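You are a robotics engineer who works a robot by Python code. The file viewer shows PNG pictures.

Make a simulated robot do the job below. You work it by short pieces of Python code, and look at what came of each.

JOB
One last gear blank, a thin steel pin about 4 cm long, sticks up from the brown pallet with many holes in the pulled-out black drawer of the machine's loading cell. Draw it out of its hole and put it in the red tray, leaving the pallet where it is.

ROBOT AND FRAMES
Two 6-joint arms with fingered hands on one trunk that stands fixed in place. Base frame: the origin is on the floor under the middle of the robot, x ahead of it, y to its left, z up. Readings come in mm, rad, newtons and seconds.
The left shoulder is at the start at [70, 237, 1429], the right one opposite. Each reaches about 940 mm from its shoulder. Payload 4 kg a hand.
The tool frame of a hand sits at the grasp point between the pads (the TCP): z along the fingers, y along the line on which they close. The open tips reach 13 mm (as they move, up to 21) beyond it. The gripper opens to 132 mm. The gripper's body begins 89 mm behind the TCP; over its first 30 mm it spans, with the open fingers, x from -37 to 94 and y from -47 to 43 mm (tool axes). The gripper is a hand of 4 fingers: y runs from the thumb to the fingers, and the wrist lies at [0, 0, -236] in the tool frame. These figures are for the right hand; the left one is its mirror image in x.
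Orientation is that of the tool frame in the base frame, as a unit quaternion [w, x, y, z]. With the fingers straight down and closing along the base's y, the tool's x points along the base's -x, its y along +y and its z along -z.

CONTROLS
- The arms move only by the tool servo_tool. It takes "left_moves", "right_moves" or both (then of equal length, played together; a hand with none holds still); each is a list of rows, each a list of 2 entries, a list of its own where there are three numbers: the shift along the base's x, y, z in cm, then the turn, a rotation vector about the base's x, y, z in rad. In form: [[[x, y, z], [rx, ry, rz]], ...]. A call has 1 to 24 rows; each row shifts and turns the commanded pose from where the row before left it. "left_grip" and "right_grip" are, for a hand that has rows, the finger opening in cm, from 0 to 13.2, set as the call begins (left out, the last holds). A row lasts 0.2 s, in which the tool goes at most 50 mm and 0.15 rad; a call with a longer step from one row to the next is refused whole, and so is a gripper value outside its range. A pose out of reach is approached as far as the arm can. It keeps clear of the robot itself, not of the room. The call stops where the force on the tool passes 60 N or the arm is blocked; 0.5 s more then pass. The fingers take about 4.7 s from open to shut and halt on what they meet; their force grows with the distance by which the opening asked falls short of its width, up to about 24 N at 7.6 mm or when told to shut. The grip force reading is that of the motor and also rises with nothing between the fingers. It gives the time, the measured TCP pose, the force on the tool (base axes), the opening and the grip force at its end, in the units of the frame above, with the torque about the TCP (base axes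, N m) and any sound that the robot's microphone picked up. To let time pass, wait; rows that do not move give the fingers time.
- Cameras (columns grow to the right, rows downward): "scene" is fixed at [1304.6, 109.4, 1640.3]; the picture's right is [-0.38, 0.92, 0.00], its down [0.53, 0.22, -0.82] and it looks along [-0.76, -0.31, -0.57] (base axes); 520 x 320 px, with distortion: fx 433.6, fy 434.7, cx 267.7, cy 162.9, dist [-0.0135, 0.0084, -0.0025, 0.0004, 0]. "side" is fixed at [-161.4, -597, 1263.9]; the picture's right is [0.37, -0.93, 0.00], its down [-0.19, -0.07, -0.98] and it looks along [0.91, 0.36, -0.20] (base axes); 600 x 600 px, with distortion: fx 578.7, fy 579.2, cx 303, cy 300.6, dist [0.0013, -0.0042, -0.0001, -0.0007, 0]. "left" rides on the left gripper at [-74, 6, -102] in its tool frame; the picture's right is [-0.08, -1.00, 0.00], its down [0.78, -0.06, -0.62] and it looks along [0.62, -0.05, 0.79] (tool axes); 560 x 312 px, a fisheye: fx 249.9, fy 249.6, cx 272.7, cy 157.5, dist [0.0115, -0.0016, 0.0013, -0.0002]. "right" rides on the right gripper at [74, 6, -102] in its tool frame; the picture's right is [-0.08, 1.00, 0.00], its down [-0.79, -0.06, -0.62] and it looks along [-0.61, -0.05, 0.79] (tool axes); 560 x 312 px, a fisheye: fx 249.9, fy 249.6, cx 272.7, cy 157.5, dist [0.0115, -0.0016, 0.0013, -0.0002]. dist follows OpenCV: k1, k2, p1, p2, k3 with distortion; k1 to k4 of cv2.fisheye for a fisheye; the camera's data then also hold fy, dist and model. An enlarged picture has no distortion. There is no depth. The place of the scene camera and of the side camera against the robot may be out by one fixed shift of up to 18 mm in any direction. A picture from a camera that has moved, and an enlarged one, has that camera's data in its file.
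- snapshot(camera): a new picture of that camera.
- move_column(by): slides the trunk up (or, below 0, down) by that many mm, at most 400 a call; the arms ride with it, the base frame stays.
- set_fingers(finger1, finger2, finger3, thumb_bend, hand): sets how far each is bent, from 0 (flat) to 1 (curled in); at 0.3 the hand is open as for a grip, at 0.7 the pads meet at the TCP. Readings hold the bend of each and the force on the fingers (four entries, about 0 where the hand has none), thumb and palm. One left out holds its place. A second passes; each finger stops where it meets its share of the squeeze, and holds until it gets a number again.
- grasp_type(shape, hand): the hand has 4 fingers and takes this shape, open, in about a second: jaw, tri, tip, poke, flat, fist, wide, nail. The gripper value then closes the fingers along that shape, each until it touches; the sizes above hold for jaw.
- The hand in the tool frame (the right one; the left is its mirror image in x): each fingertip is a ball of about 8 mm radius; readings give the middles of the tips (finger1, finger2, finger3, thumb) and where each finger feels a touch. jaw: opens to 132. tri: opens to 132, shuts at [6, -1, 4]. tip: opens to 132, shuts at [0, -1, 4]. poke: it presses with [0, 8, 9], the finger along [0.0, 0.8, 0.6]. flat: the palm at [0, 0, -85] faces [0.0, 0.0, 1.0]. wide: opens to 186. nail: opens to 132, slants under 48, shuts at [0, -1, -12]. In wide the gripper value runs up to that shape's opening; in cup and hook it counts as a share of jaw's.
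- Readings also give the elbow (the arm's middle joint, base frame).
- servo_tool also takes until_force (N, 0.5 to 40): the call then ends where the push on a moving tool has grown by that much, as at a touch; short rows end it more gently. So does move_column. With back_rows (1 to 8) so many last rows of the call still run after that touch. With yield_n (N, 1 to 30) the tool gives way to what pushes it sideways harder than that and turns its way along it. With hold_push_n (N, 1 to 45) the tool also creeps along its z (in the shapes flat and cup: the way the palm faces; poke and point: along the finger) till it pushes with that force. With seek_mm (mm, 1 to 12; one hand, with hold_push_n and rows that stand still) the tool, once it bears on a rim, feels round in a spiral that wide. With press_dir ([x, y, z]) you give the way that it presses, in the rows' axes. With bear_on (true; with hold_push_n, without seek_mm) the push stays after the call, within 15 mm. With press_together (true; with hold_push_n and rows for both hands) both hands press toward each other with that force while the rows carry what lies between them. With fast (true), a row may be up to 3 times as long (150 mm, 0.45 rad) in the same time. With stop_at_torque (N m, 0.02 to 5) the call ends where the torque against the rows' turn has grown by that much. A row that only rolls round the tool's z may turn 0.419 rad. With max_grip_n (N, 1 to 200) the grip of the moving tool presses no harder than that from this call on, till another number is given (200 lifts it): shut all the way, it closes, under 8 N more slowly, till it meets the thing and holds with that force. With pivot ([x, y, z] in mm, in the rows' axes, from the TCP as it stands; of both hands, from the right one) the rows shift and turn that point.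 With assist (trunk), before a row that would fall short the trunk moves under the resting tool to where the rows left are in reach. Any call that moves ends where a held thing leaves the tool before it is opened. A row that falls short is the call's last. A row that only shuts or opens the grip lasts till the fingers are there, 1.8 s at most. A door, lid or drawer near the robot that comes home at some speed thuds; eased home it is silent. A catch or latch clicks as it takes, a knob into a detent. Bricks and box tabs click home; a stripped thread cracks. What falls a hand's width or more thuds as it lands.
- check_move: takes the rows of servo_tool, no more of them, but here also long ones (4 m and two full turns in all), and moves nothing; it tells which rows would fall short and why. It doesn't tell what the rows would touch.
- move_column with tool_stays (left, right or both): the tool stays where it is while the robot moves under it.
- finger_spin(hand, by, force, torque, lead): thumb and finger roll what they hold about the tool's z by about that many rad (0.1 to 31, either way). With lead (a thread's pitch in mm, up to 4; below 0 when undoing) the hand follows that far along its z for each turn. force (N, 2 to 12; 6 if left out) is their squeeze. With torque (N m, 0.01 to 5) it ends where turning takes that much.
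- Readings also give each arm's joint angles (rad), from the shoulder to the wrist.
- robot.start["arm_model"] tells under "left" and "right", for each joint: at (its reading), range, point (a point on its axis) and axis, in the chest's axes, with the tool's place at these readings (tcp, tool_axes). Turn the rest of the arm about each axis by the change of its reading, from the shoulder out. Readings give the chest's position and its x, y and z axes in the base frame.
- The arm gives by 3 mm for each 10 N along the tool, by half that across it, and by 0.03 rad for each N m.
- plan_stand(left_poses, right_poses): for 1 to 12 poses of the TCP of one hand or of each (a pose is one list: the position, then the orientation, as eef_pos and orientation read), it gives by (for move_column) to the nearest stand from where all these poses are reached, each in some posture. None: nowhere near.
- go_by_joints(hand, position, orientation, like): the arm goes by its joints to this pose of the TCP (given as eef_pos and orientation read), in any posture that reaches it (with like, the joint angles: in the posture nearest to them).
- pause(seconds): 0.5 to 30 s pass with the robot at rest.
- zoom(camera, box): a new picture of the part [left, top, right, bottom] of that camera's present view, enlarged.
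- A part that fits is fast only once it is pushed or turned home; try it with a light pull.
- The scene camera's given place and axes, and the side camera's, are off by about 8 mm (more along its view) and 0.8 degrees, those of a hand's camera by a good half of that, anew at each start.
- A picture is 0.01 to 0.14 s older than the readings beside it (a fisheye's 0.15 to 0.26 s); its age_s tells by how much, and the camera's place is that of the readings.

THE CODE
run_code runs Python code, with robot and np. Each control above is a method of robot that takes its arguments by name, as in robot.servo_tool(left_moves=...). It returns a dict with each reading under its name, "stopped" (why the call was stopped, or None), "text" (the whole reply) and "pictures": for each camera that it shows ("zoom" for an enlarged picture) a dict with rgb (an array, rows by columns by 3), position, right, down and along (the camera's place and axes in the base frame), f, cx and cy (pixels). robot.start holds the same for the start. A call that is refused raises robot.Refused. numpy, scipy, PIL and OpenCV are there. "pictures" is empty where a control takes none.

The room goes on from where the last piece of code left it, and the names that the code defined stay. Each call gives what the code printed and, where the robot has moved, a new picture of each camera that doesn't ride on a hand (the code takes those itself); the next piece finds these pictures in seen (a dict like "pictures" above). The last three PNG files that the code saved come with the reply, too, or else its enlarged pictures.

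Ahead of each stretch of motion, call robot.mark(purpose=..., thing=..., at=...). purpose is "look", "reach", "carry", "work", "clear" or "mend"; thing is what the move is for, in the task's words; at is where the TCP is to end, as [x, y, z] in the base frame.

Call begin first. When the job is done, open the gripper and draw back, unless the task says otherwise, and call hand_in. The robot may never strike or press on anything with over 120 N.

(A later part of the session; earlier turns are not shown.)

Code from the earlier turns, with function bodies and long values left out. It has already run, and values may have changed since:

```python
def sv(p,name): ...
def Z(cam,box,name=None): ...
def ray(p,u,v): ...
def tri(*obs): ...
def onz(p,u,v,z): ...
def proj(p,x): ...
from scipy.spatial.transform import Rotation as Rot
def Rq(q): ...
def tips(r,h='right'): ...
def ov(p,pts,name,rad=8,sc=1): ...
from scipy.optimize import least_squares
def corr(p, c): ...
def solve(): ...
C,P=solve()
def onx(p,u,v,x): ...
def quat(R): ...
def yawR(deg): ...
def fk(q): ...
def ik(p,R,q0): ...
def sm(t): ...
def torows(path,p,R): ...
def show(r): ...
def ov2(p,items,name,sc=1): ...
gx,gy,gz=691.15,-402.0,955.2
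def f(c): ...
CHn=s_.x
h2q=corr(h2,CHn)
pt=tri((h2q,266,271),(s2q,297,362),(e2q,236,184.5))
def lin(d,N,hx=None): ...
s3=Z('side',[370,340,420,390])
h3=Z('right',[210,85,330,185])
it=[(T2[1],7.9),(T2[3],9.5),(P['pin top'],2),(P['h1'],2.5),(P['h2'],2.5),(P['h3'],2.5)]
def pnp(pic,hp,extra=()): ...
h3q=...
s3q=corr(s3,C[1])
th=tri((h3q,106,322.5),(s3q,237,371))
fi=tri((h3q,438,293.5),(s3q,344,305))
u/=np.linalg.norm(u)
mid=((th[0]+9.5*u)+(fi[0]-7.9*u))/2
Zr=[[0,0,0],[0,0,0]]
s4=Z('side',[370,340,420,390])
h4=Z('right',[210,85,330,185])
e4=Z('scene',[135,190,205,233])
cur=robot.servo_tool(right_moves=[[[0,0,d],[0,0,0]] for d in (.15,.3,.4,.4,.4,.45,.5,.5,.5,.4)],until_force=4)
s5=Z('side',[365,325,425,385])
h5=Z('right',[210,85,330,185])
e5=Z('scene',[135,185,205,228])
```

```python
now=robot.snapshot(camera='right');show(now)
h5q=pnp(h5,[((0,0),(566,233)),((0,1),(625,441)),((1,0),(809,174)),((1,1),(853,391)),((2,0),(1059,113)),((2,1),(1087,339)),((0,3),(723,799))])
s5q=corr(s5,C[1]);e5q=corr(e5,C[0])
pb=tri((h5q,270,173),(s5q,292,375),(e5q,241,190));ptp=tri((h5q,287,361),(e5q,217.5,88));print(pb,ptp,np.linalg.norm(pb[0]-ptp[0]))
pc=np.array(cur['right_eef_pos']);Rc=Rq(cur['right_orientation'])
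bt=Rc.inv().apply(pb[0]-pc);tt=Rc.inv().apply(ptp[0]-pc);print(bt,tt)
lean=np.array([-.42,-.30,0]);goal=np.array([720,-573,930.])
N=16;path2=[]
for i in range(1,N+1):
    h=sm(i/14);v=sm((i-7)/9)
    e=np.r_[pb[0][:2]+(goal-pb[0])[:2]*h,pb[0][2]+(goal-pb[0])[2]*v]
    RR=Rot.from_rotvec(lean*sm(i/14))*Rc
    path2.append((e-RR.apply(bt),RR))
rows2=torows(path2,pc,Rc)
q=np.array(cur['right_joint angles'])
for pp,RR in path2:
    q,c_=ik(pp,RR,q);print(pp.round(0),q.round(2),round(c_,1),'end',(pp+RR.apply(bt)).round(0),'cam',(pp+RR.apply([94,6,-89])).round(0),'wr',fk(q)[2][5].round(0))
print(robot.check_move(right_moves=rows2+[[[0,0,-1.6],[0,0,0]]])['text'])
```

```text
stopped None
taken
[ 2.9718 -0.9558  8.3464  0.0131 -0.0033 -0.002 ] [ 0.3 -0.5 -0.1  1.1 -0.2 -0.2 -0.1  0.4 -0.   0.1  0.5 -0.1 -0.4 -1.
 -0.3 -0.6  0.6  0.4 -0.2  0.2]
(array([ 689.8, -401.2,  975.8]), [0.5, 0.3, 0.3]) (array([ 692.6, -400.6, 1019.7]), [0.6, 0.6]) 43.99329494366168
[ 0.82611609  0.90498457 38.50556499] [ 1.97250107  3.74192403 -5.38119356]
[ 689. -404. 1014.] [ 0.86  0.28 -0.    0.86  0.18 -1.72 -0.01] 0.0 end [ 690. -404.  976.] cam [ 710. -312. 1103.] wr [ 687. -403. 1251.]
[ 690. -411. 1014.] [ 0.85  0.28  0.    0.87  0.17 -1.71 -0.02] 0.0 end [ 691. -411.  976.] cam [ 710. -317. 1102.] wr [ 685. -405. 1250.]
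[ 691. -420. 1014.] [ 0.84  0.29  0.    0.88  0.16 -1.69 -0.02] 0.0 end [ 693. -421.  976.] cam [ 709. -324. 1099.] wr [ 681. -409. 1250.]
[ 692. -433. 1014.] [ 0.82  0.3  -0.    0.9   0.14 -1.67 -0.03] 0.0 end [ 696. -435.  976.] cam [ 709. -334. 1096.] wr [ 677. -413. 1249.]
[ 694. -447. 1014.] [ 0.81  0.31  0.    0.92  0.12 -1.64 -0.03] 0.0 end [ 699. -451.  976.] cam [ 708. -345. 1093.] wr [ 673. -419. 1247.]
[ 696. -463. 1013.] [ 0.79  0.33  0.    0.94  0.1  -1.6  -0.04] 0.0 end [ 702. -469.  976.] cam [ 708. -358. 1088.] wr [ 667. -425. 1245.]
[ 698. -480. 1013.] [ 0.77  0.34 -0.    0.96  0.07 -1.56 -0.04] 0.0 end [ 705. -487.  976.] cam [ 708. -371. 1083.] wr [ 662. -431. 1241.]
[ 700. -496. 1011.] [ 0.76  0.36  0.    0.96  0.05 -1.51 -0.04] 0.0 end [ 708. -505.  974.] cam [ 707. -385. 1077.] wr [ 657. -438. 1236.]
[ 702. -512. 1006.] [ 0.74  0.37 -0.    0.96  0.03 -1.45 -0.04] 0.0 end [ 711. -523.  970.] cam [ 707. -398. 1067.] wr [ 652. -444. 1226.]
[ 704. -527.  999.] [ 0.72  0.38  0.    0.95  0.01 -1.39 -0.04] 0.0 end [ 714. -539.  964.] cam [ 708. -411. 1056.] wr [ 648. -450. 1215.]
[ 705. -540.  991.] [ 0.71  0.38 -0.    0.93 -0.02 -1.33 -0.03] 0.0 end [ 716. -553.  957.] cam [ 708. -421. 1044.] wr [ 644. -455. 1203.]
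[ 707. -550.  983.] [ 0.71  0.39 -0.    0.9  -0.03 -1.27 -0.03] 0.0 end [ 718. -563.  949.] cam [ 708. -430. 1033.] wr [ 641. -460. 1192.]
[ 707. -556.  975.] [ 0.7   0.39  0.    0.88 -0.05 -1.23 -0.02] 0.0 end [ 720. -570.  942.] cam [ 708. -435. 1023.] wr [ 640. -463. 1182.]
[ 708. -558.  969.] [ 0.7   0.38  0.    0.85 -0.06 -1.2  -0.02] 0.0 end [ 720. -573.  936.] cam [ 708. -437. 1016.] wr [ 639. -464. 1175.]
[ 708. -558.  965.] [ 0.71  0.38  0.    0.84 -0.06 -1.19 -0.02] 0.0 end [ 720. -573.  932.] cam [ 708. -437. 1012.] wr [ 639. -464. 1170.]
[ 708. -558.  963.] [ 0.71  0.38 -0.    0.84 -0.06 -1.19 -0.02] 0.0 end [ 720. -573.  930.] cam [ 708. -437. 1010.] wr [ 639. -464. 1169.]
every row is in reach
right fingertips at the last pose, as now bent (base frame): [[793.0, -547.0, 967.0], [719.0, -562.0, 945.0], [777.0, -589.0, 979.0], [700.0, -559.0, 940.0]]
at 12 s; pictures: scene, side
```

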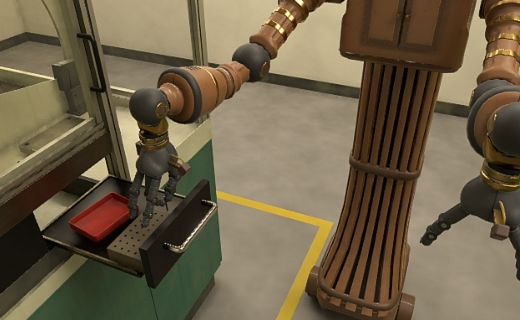

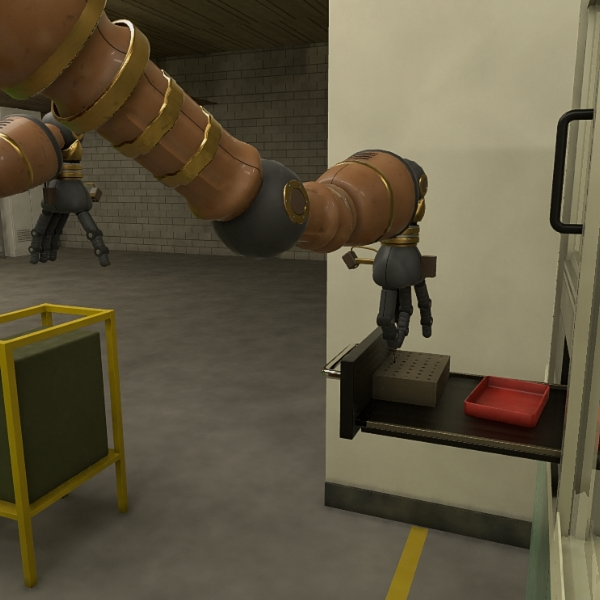

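```python
robot.mark(purpose='carry',thing='gear blank (steel pin) to the red tray',at=[708,-558,952])
cur=robot.servo_tool(right_moves=rows2);show(cur)
s6=Z('side',[455,335,555,435]); h6=Z('right',[200,65,340,185]); e6=Z('scene',[60,180,160,245])
ov2(s6,[],'a.png');ov2(h6,[],'b.png',1);ov2(e6,[],'c.png',2)
```

```text
stopped None
time_s: 15.8
right_eef_pos: [709.7, -559.5, 963.0]
right_orientation: [0.254, 0.741, 0.622, -0.02]
right_wrist_force: [0.2, -0.4, -0.5]
right_moment: [0.0, -0.02, 0.0]
right_grip_width: 0.1
right_finger_force: 7.4
right_shape: tip
right_bend: [0.18, 0.69, 0.27, 0.7]
right_finger forces: [0.1, 7.1, 0.0, 0.0, 7.3, 0.0]
right_fingertips: [[23.1, 84.4, 2.3], [0.3, 8.9, 6.0], [-23.5, 77.1, 3.4], [-0.4, -10.3, 4.3]]
right_touch: [-, [0.4, 3.9, 4.6], -, [-0.2, -3.1, 4.2]]
right_joint angles: [0.721, 0.379, 0.0, 0.813, -0.068, -1.182, -0.014]
right_elbow: [314.6, -367.0, 1198.1]
right joints allow a turn about the tool's z of: [2.967, -2.967]
trunk travel left (down, up): [-912.0, 28.0]
chest position: [1.1, 0.4, 1428.5]
{'position': array([-161.4, -597. , 1263.9]), 'right': array([ 0.3665, -0.9304,  0.    ]), 'down': array([-0.1864, -0.0734, -0.9797]), 'along': array([ 0.9115,  0.3591, -0.2003]), 'f': 3466.4, 'cx': -911.0, 'cy': -205.6, 'age_s': 0.032, 'rgb': (600, 600, 3)}
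{'position': array([ 702.9, -451.7, 1027.6]), 'right': array([ 0.9107, -0.1674,  0.3776]), 'down': array([-0.4109, -0.4601,  0.7871]), 'along': array([ 0.0419, -0.872 , -0.4877]), 'f': 929.2, 'cx': 291.1, 'cy': 412.5, 'age_s': 0.237, 'rgb': (560, 560, 3)}
{'position': array([1304.6,  109.4, 1640.3]), 'right': array([-0.382 ,  0.9242,  0.    ]), 'down': array([ 0.5261,  0.2175, -0.8221]), 'along': array([-0.7598, -0.314 , -0.5693]), 'f': 2127.8, 'cx': 1036.5, 'cy': -84.3, 'age_s': 0.026, 'rgb': (321, 520, 3)}
at 16 s; pictures: scene, side, a.png, b.png, c.png
```

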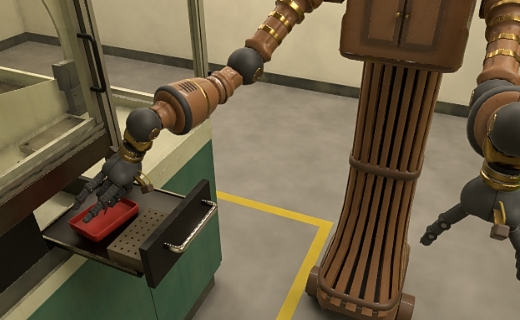

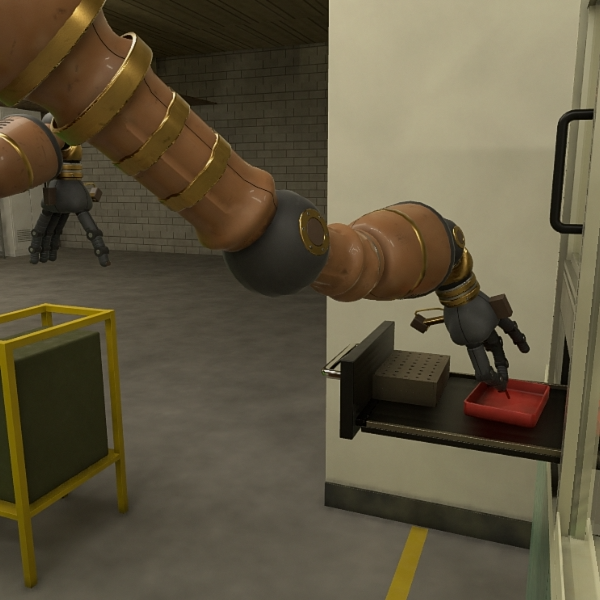

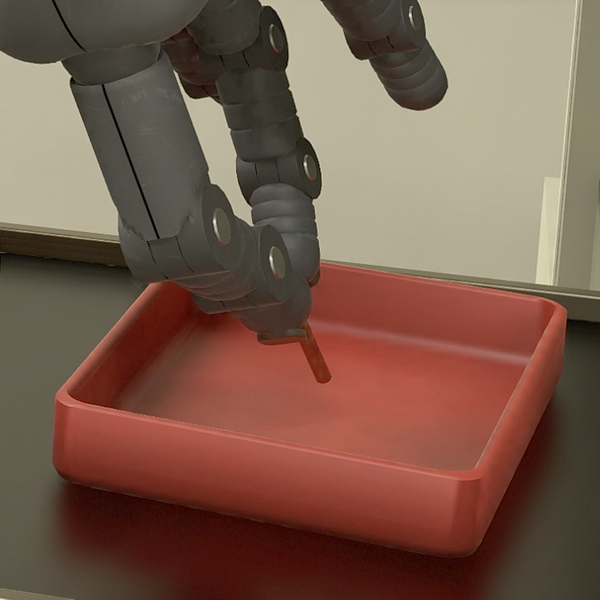

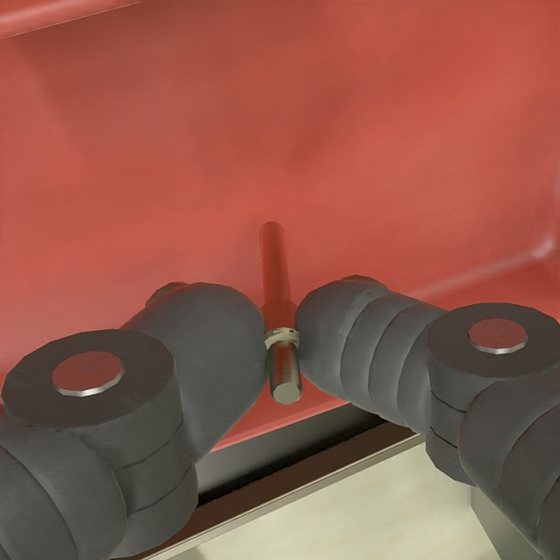

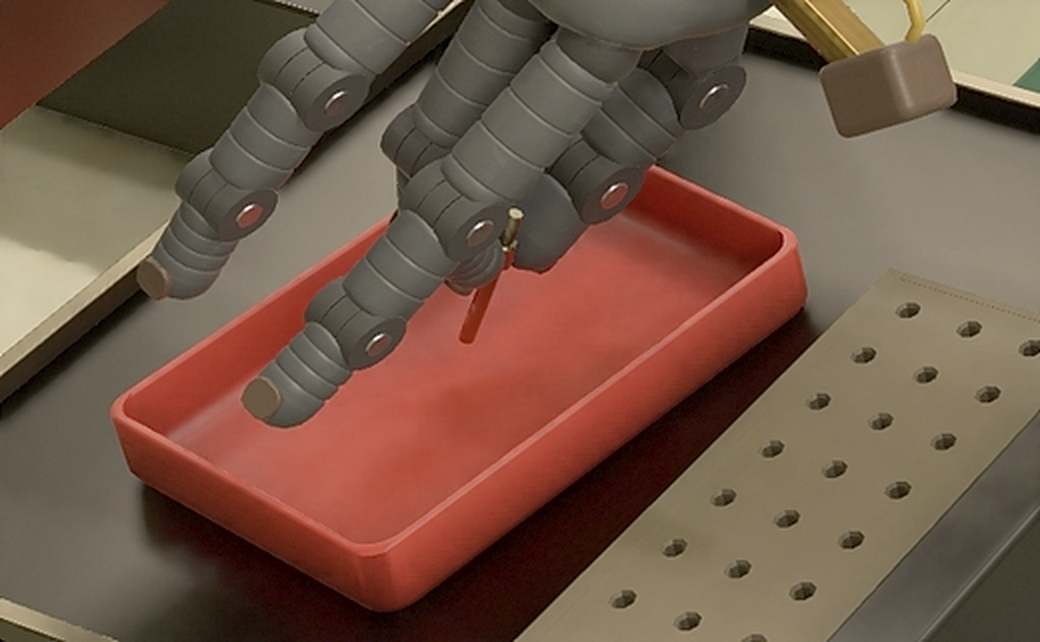

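```python
pe=tri((corr(s6,C[1]),324,379),(corr(e6,C[0]),233.5,169.5));print(pe)
dz=float(np.clip(pe[0][2]-918,8,15));print(dz)
cur=robot.servo_tool(right_moves=lin([1,-3,-dz],6,3),until_force=1.5);show(cur)
s7=Z('side',[475,365,535,425]); e7=Z('scene',[60,180,160,245]); h7=Z('right',[200,65,340,185])
ov2(s7,[],'a.png');ov2(h7,[],'b.png',1);ov2(e7,[],'c.png',2)
```

```text
(array([ 721.4, -573.1,  929.4]), [0.0, 0.0])
11.399999999999977
stopped stopped in row 6 (right hand): the force on the tool changed by as much as was asked; the commanded pose now lies on the row's line, as far along as the tool got
time_s: 17.6
right_eef_pos: [709.6, -561.5, 953.7]
right_orientation: [0.254, 0.741, 0.622, -0.02]
right_wrist_force: [-1.2, 0.2, 0.0]
right_moment: [0.03, -0.03, 0.0]
right_grip_width: 0.2
right_finger_force: 6.9
right_shape: tip
right_bend: [0.18, 0.69, 0.27, 0.7]
right_finger forces: [0.0, 7.5, 0.1, 0.1, 7.6, 0.0]
right_fingertips: [[23.1, 84.4, 2.3], [-0.2, 9.1, 5.2], [-23.5, 77.1, 3.4], [-0.4, -10.3, 4.3]]
right_touch: [-, [0.7, 3.1, 4.4], -, [0.9, -3.2, 4.3]]
right_joint angles: [0.731, 0.377, 0.0, 0.766, -0.073, -1.143, -0.012]
right_elbow: [314.3, -367.4, 1200.1]
right joints allow a turn about the tool's z of: [2.967, -2.967]
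trunk travel left (down, up): [-912.0, 28.0]
chest position: [1.0, 0.4, 1428.5]
stopped in row 6 (right hand): the force on the tool changed by as much as was asked; the commanded pose now lies on the row's line, as far along as the tool got
{'position': array([-161.4, -597. , 1263.9]), 'right': array([ 0.3665, -0.9304,  0.    ]), 'down': array([-0.1864, -0.0734, -0.9797]), 'along': array([ 0.9115,  0.3591, -0.2003]), 'f': 5774.2, 'cx': -1717.1, 'cy': -642.0, 'age_s': 0.032, 'rgb': (600, 600, 3)}
{'position': array([1304.6,  109.4, 1640.3]), 'right': array([-0.382 ,  0.9242,  0.    ]), 'down': array([ 0.5261,  0.2175, -0.8221]), 'along': array([-0.7598, -0.314 , -0.5693]), 'f': 2127.8, 'cx': 1036.5, 'cy': -84.3, 'age_s': 0.026, 'rgb': (321, 520, 3)}
{'position': array([ 703.4, -454.9, 1017.8]), 'right': array([ 0.9111, -0.1668,  0.3769]), 'down': array([-0.41  , -0.46  ,  0.7877]), 'along': array([ 0.042 , -0.8721, -0.4874]), 'f': 929.2, 'cx': 291.1, 'cy': 412.5, 'age_s': 0.237, 'rgb': (560, 560, 3)}
at 18 s; pictures: scene, side, a.png, b.png, c.png
```

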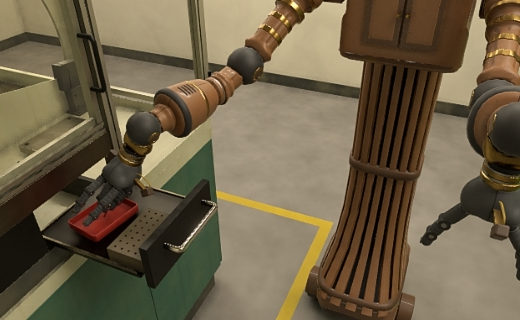

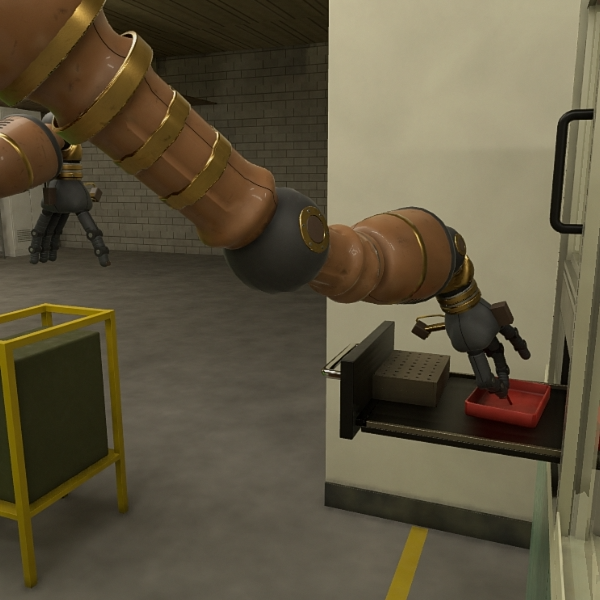

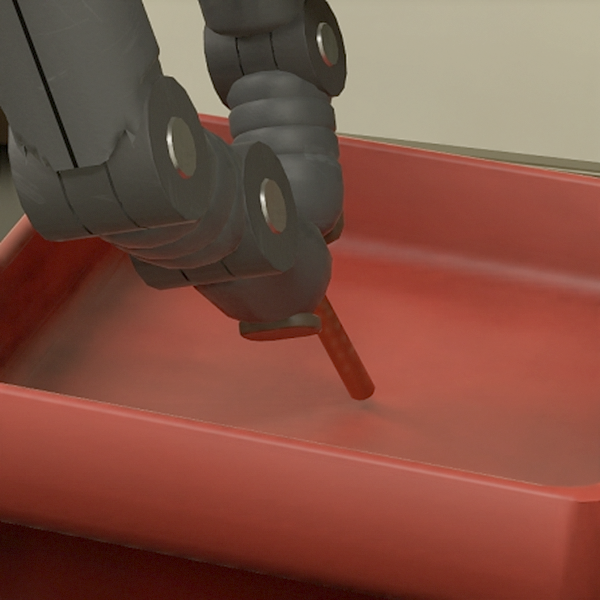

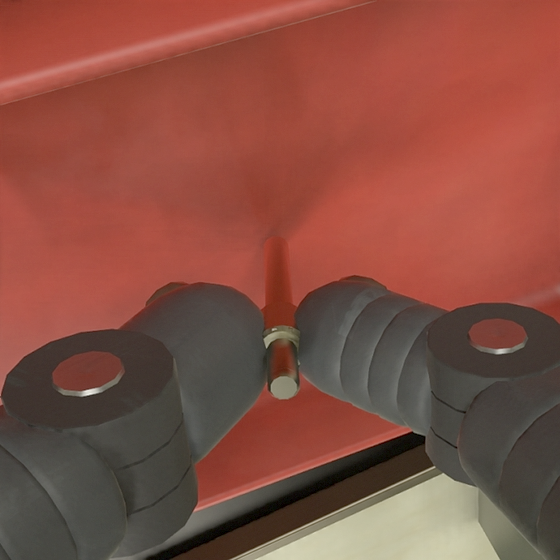

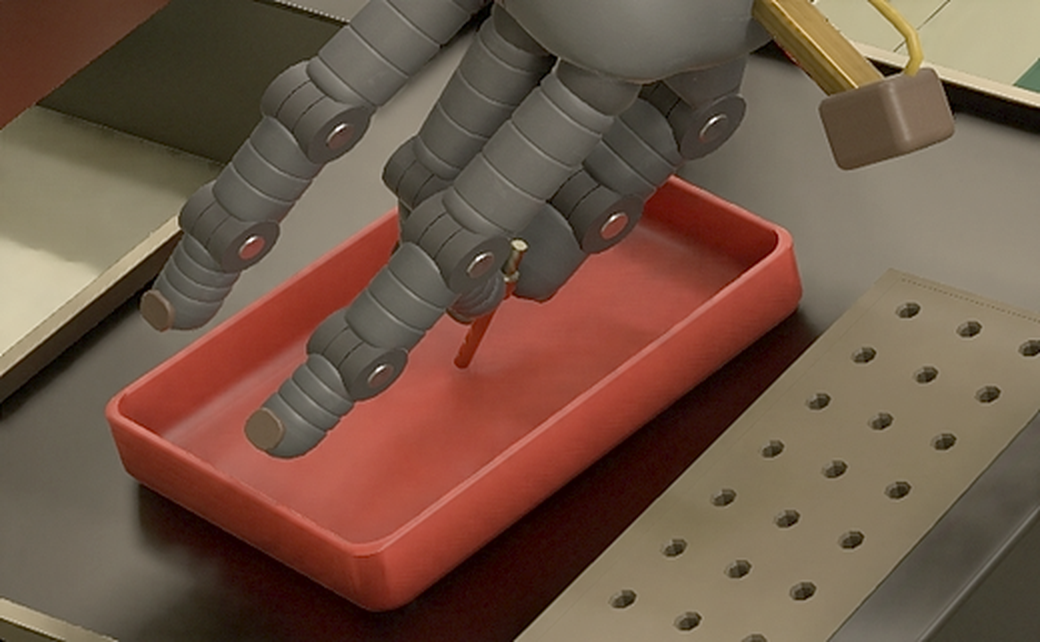

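```python
robot.mark(purpose='clear',thing='gear blank (steel pin) in the red tray',at=[710,-561,954])
cur=robot.servo_tool(right_moves=[Zr]*3,right_grip=2.4);show(cur)
s8=Z('side',[460,350,555,440]); e8=Z('scene',[60,180,160,245]); h8=Z('right',[170,45,370,205])
ov2(s8,[],'a.png');ov2(h8,[],'b.png',1);ov2(e8,[],'c.png',2)
```

```text
stopped None
time_s: 19.5
right_eef_pos: [709.6, -561.5, 953.6]
right_orientation: [0.254, 0.741, 0.622, -0.02]
right_wrist_force: [-0.6, 0.3, -0.4]
right_mean force: [-0.16, -0.01, 0.18]
right_moment: [0.02, 0.02, 0.02]
right_grip_width: 21.8
right_finger_force: 0.0
right_shape: tip
right_bend: [0.02, 0.62, 0.02, 0.63]
right_finger forces: [0.1, 0.0, 0.0, 0.0, 0.0, 0.0]
right_fingertips: [[23.5, 101.9, -12.5], [0.2, 19.9, 6.6], [-23.0, 98.9, -9.8], [0.0, -22.1, 4.1]]
right_joint angles: [0.731, 0.377, 0.0, 0.766, -0.073, -1.143, -0.012]
right_elbow: [314.3, -367.4, 1200.1]
right joints allow a turn about the tool's z of: [2.967, -2.967]
trunk travel left (down, up): [-912.0, 28.0]
chest position: [1.0, 0.4, 1428.5]
{'position': array([-161.4, -597. , 1263.9]), 'right': array([ 0.3665, -0.9304,  0.    ]), 'down': array([-0.1864, -0.0734, -0.9797]), 'along': array([ 0.9115,  0.3591, -0.2003]), 'f': 3648.7, 'cx': -990.4, 'cy': -295.2, 'age_s': 0.036, 'rgb': (600, 600, 3)}
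{'position': array([1304.6,  109.4, 1640.3]), 'right': array([-0.382 ,  0.9242,  0.    ]), 'down': array([ 0.5261,  0.2175, -0.8221]), 'along': array([-0.7598, -0.314 , -0.5693]), 'f': 2127.8, 'cx': 1036.5, 'cy': -84.3, 'age_s': 0.029, 'rgb': (321, 520, 3)}
{'position': array([ 703.4, -454.9, 1017.8]), 'right': array([ 0.9111, -0.1669,  0.3767]), 'down': array([-0.4099, -0.4602,  0.7876]), 'along': array([ 0.0419, -0.872 , -0.4877]), 'f': 615.8, 'cx': 288.4, 'cy': 375.2, 'age_s': 0.24, 'rgb': (560, 560, 3)}
at 20 s; pictures: scene, side, a.png, b.png, c.png
```

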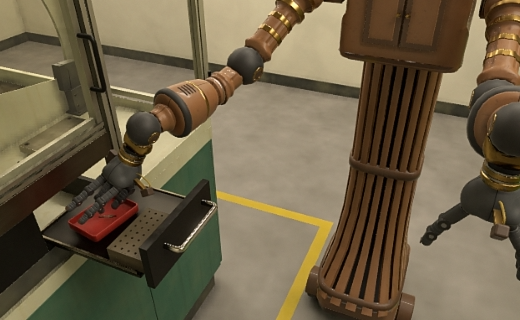

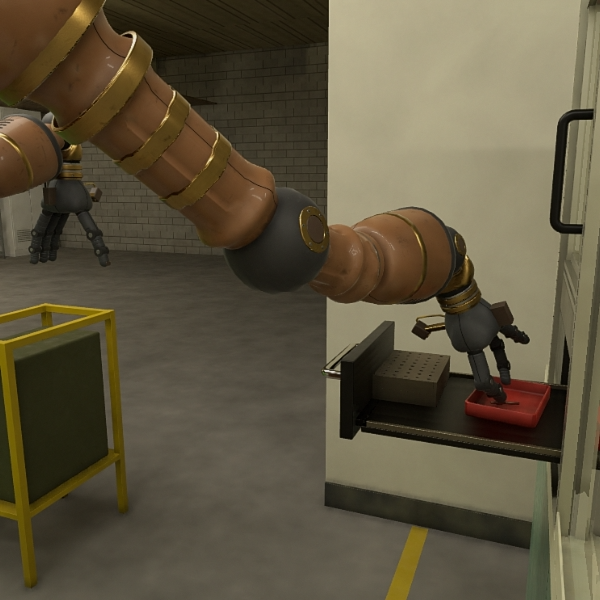

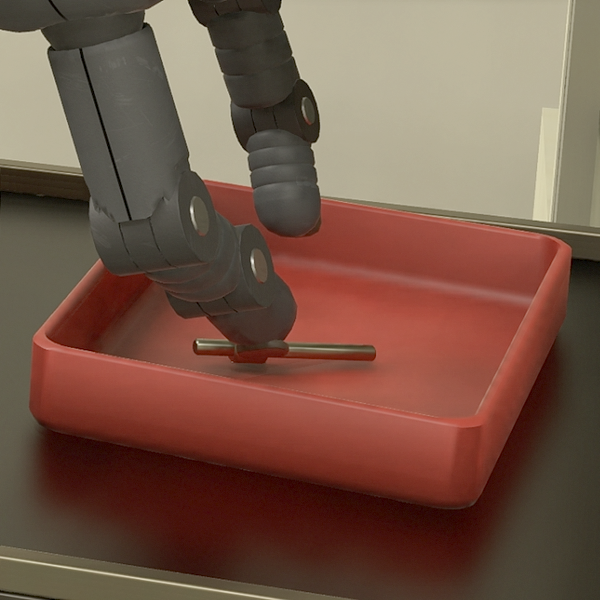

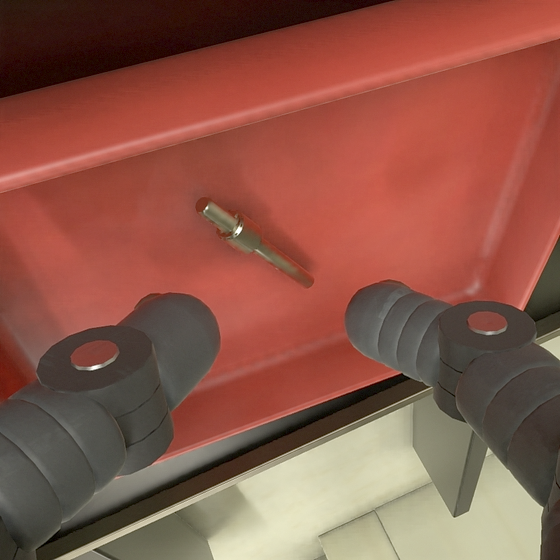

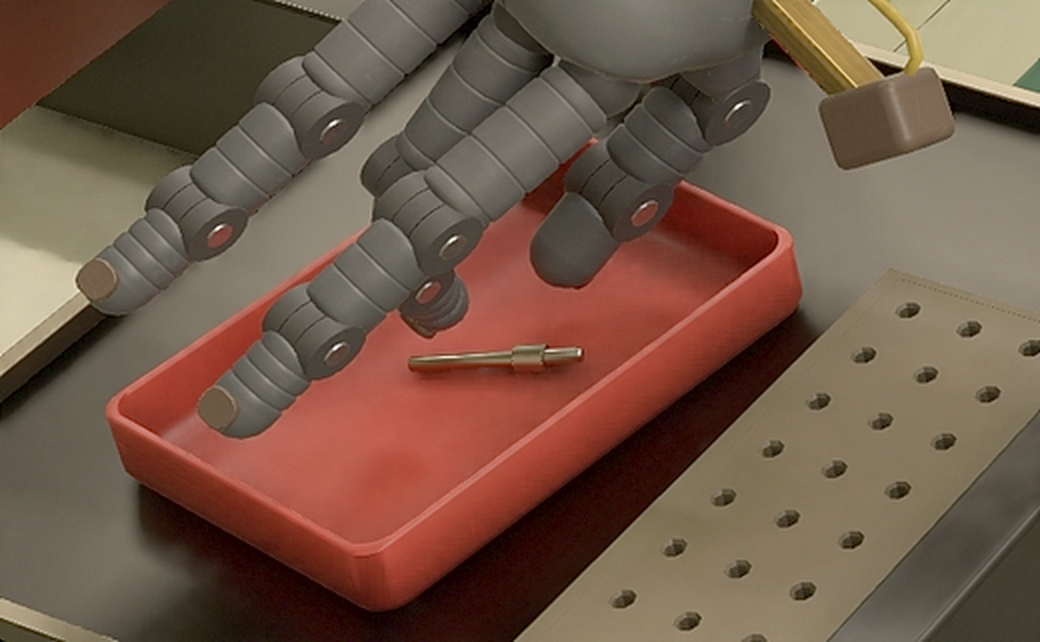

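```python
pc=np.array(cur['right_eef_pos']);Rc=Rq(cur['right_orientation']);end=np.array([670,-440,1115.])
N=12;path3=[]
for i in range(1,N+1):
    t=i/N;h=sm((i-1)/(N-1));v=0.6*sm(t)+0.4*(1-(1-t)**2)
    path3.append((np.r_[pc[:2]+(end-pc)[:2]*h,pc[2]+(end-pc)[2]*v],Rc))
rows3=torows(path3,pc,Rc)
ck=robot.check_move(right_moves=rows3)['text'];print(ck)
if ck.startswith('every row'):
    robot.mark(purpose='clear',thing='red tray',at=list(end))
    cur=robot.servo_tool(right_moves=rows3,right_grip=8.5);show(cur)
    s9=Z('side',[350,315,460,425]); e9=Z('scene',[90,180,210,290]); t9=Z('side',[450,350,570,470])
    ov2(corr(s9,C[1]),it[3:],'a.png');ov2(t9,[],'b.png',1);ov2(corr(e9,C[0]),it[3:],'c.png',2)
```

```text
every row is in reach
right fingertips at the last pose, as now bent (base frame): [[767.0, -424.0, 1154.0], [691.0, -445.0, 1118.0], [756.0, -467.0, 1168.0], [651.0, -440.0, 1105.0]]
stopped None
time_s: 22.3
right_eef_pos: [669.9, -440.4, 1117.4]
right_orientation: [0.255, 0.74, 0.622, -0.021]
right_wrist_force: [0.7, -0.6, 0.1]
right_moment: [-0.01, 0.01, 0.02]
right_grip_width: 84.0
right_finger_force: 0.0
right_shape: tip
right_bend: [0.02, 0.44, 0.02, 0.45]
right_finger forces: [0.0, 0.0, 0.1, 0.0, 0.0, 0.0]
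right_fingertips: [[23.5, 101.9, -12.5], [0.2, 50.5, 5.0], [-23.0, 98.9, -9.8], [-0.2, -52.0, 4.5]]
right_joint angles: [0.62, 0.265, 0.0, 1.51, -0.162, -1.784, -0.007]
right_elbow: [295.4, -331.7, 1165.8]
right joints allow a turn about the tool's z of: [2.967, -2.967]
trunk travel left (down, up): [-912.0, 28.0]
chest position: [1.0, 0.5, 1428.5]
{'position': array([-161.4, -597. , 1263.9]), 'right': array([ 0.3665, -0.9304,  0.    ]), 'down': array([-0.1864, -0.0734, -0.9797]), 'along': array([ 0.9115,  0.3591, -0.2003]), 'f': 3153.8, 'cx': -256.1, 'cy': -78.2, 'age_s': 0.027, 'rgb': (600, 600, 3)}
{'position': array([1304.6,  109.4, 1640.3]), 'right': array([-0.382 ,  0.9242,  0.    ]), 'down': array([ 0.5261,  0.2175, -0.8221]), 'along': array([-0.7598, -0.314 , -0.5693]), 'f': 1258.7, 'cx': 602.9, 'cy': -49.6, 'age_s': 0.054, 'rgb': (321, 520, 3)}
{'position': array([-161.4, -597. , 1263.9]), 'right': array([ 0.3665, -0.9304,  0.    ]), 'down': array([-0.1864, -0.0734, -0.9797]), 'along': array([ 0.9115,  0.3591, -0.2003]), 'f': 2887.1, 'cx': -733.8, 'cy': -245.9, 'age_s': 0.027, 'rgb': (600, 600, 3)}
[ 691.2 -455.9  955.3] [430.  348.2] 8.8
[ 691.2 -437.9  955.2] [366.1 340.9] 8.8
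[ 691.  -420.1  955.2] [303.8 333.6] 8.7
[ 691.2 -455.9  955.3] [258.1  91.8] 3.0
[ 691.2 -437.9  955.2] [276.3  97.5] 3.0
[ 691.  -420.1  955.2] [294.5 103. ] 3.0
at 22 s; pictures: scene, side, a.png, b.png, c.png
```

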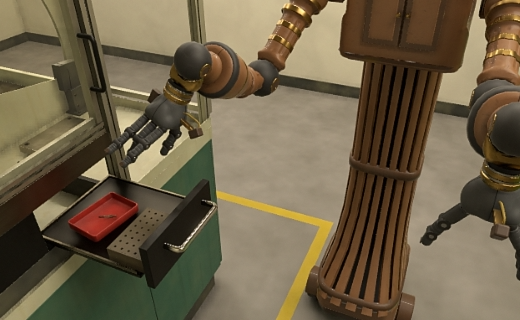

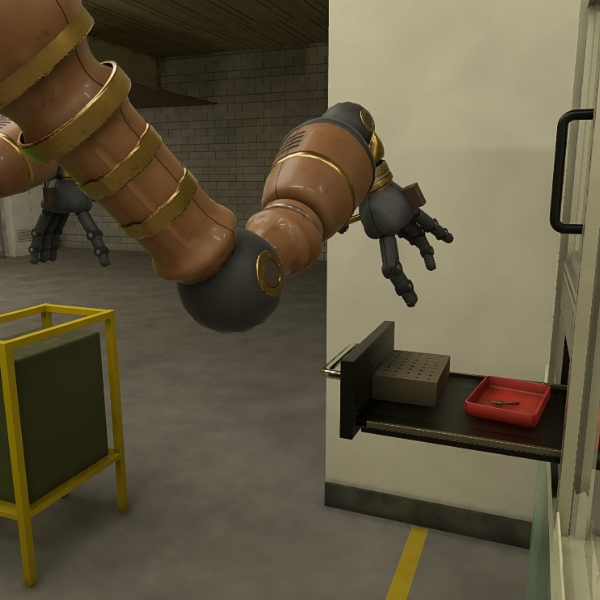

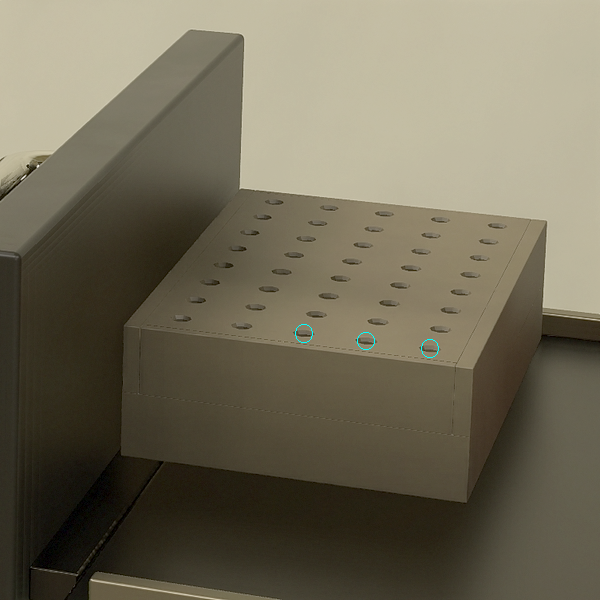

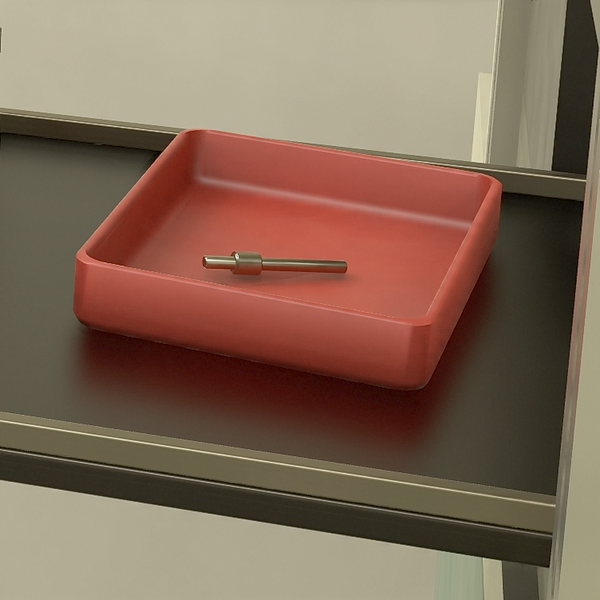

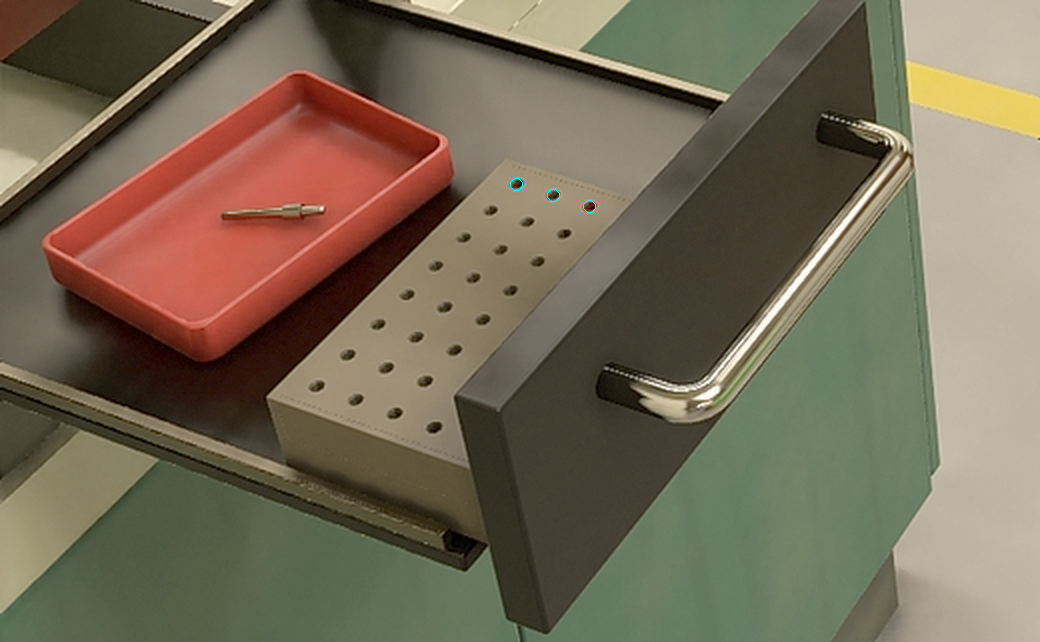

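Request:
hand_in()

```text
Handed in.
```

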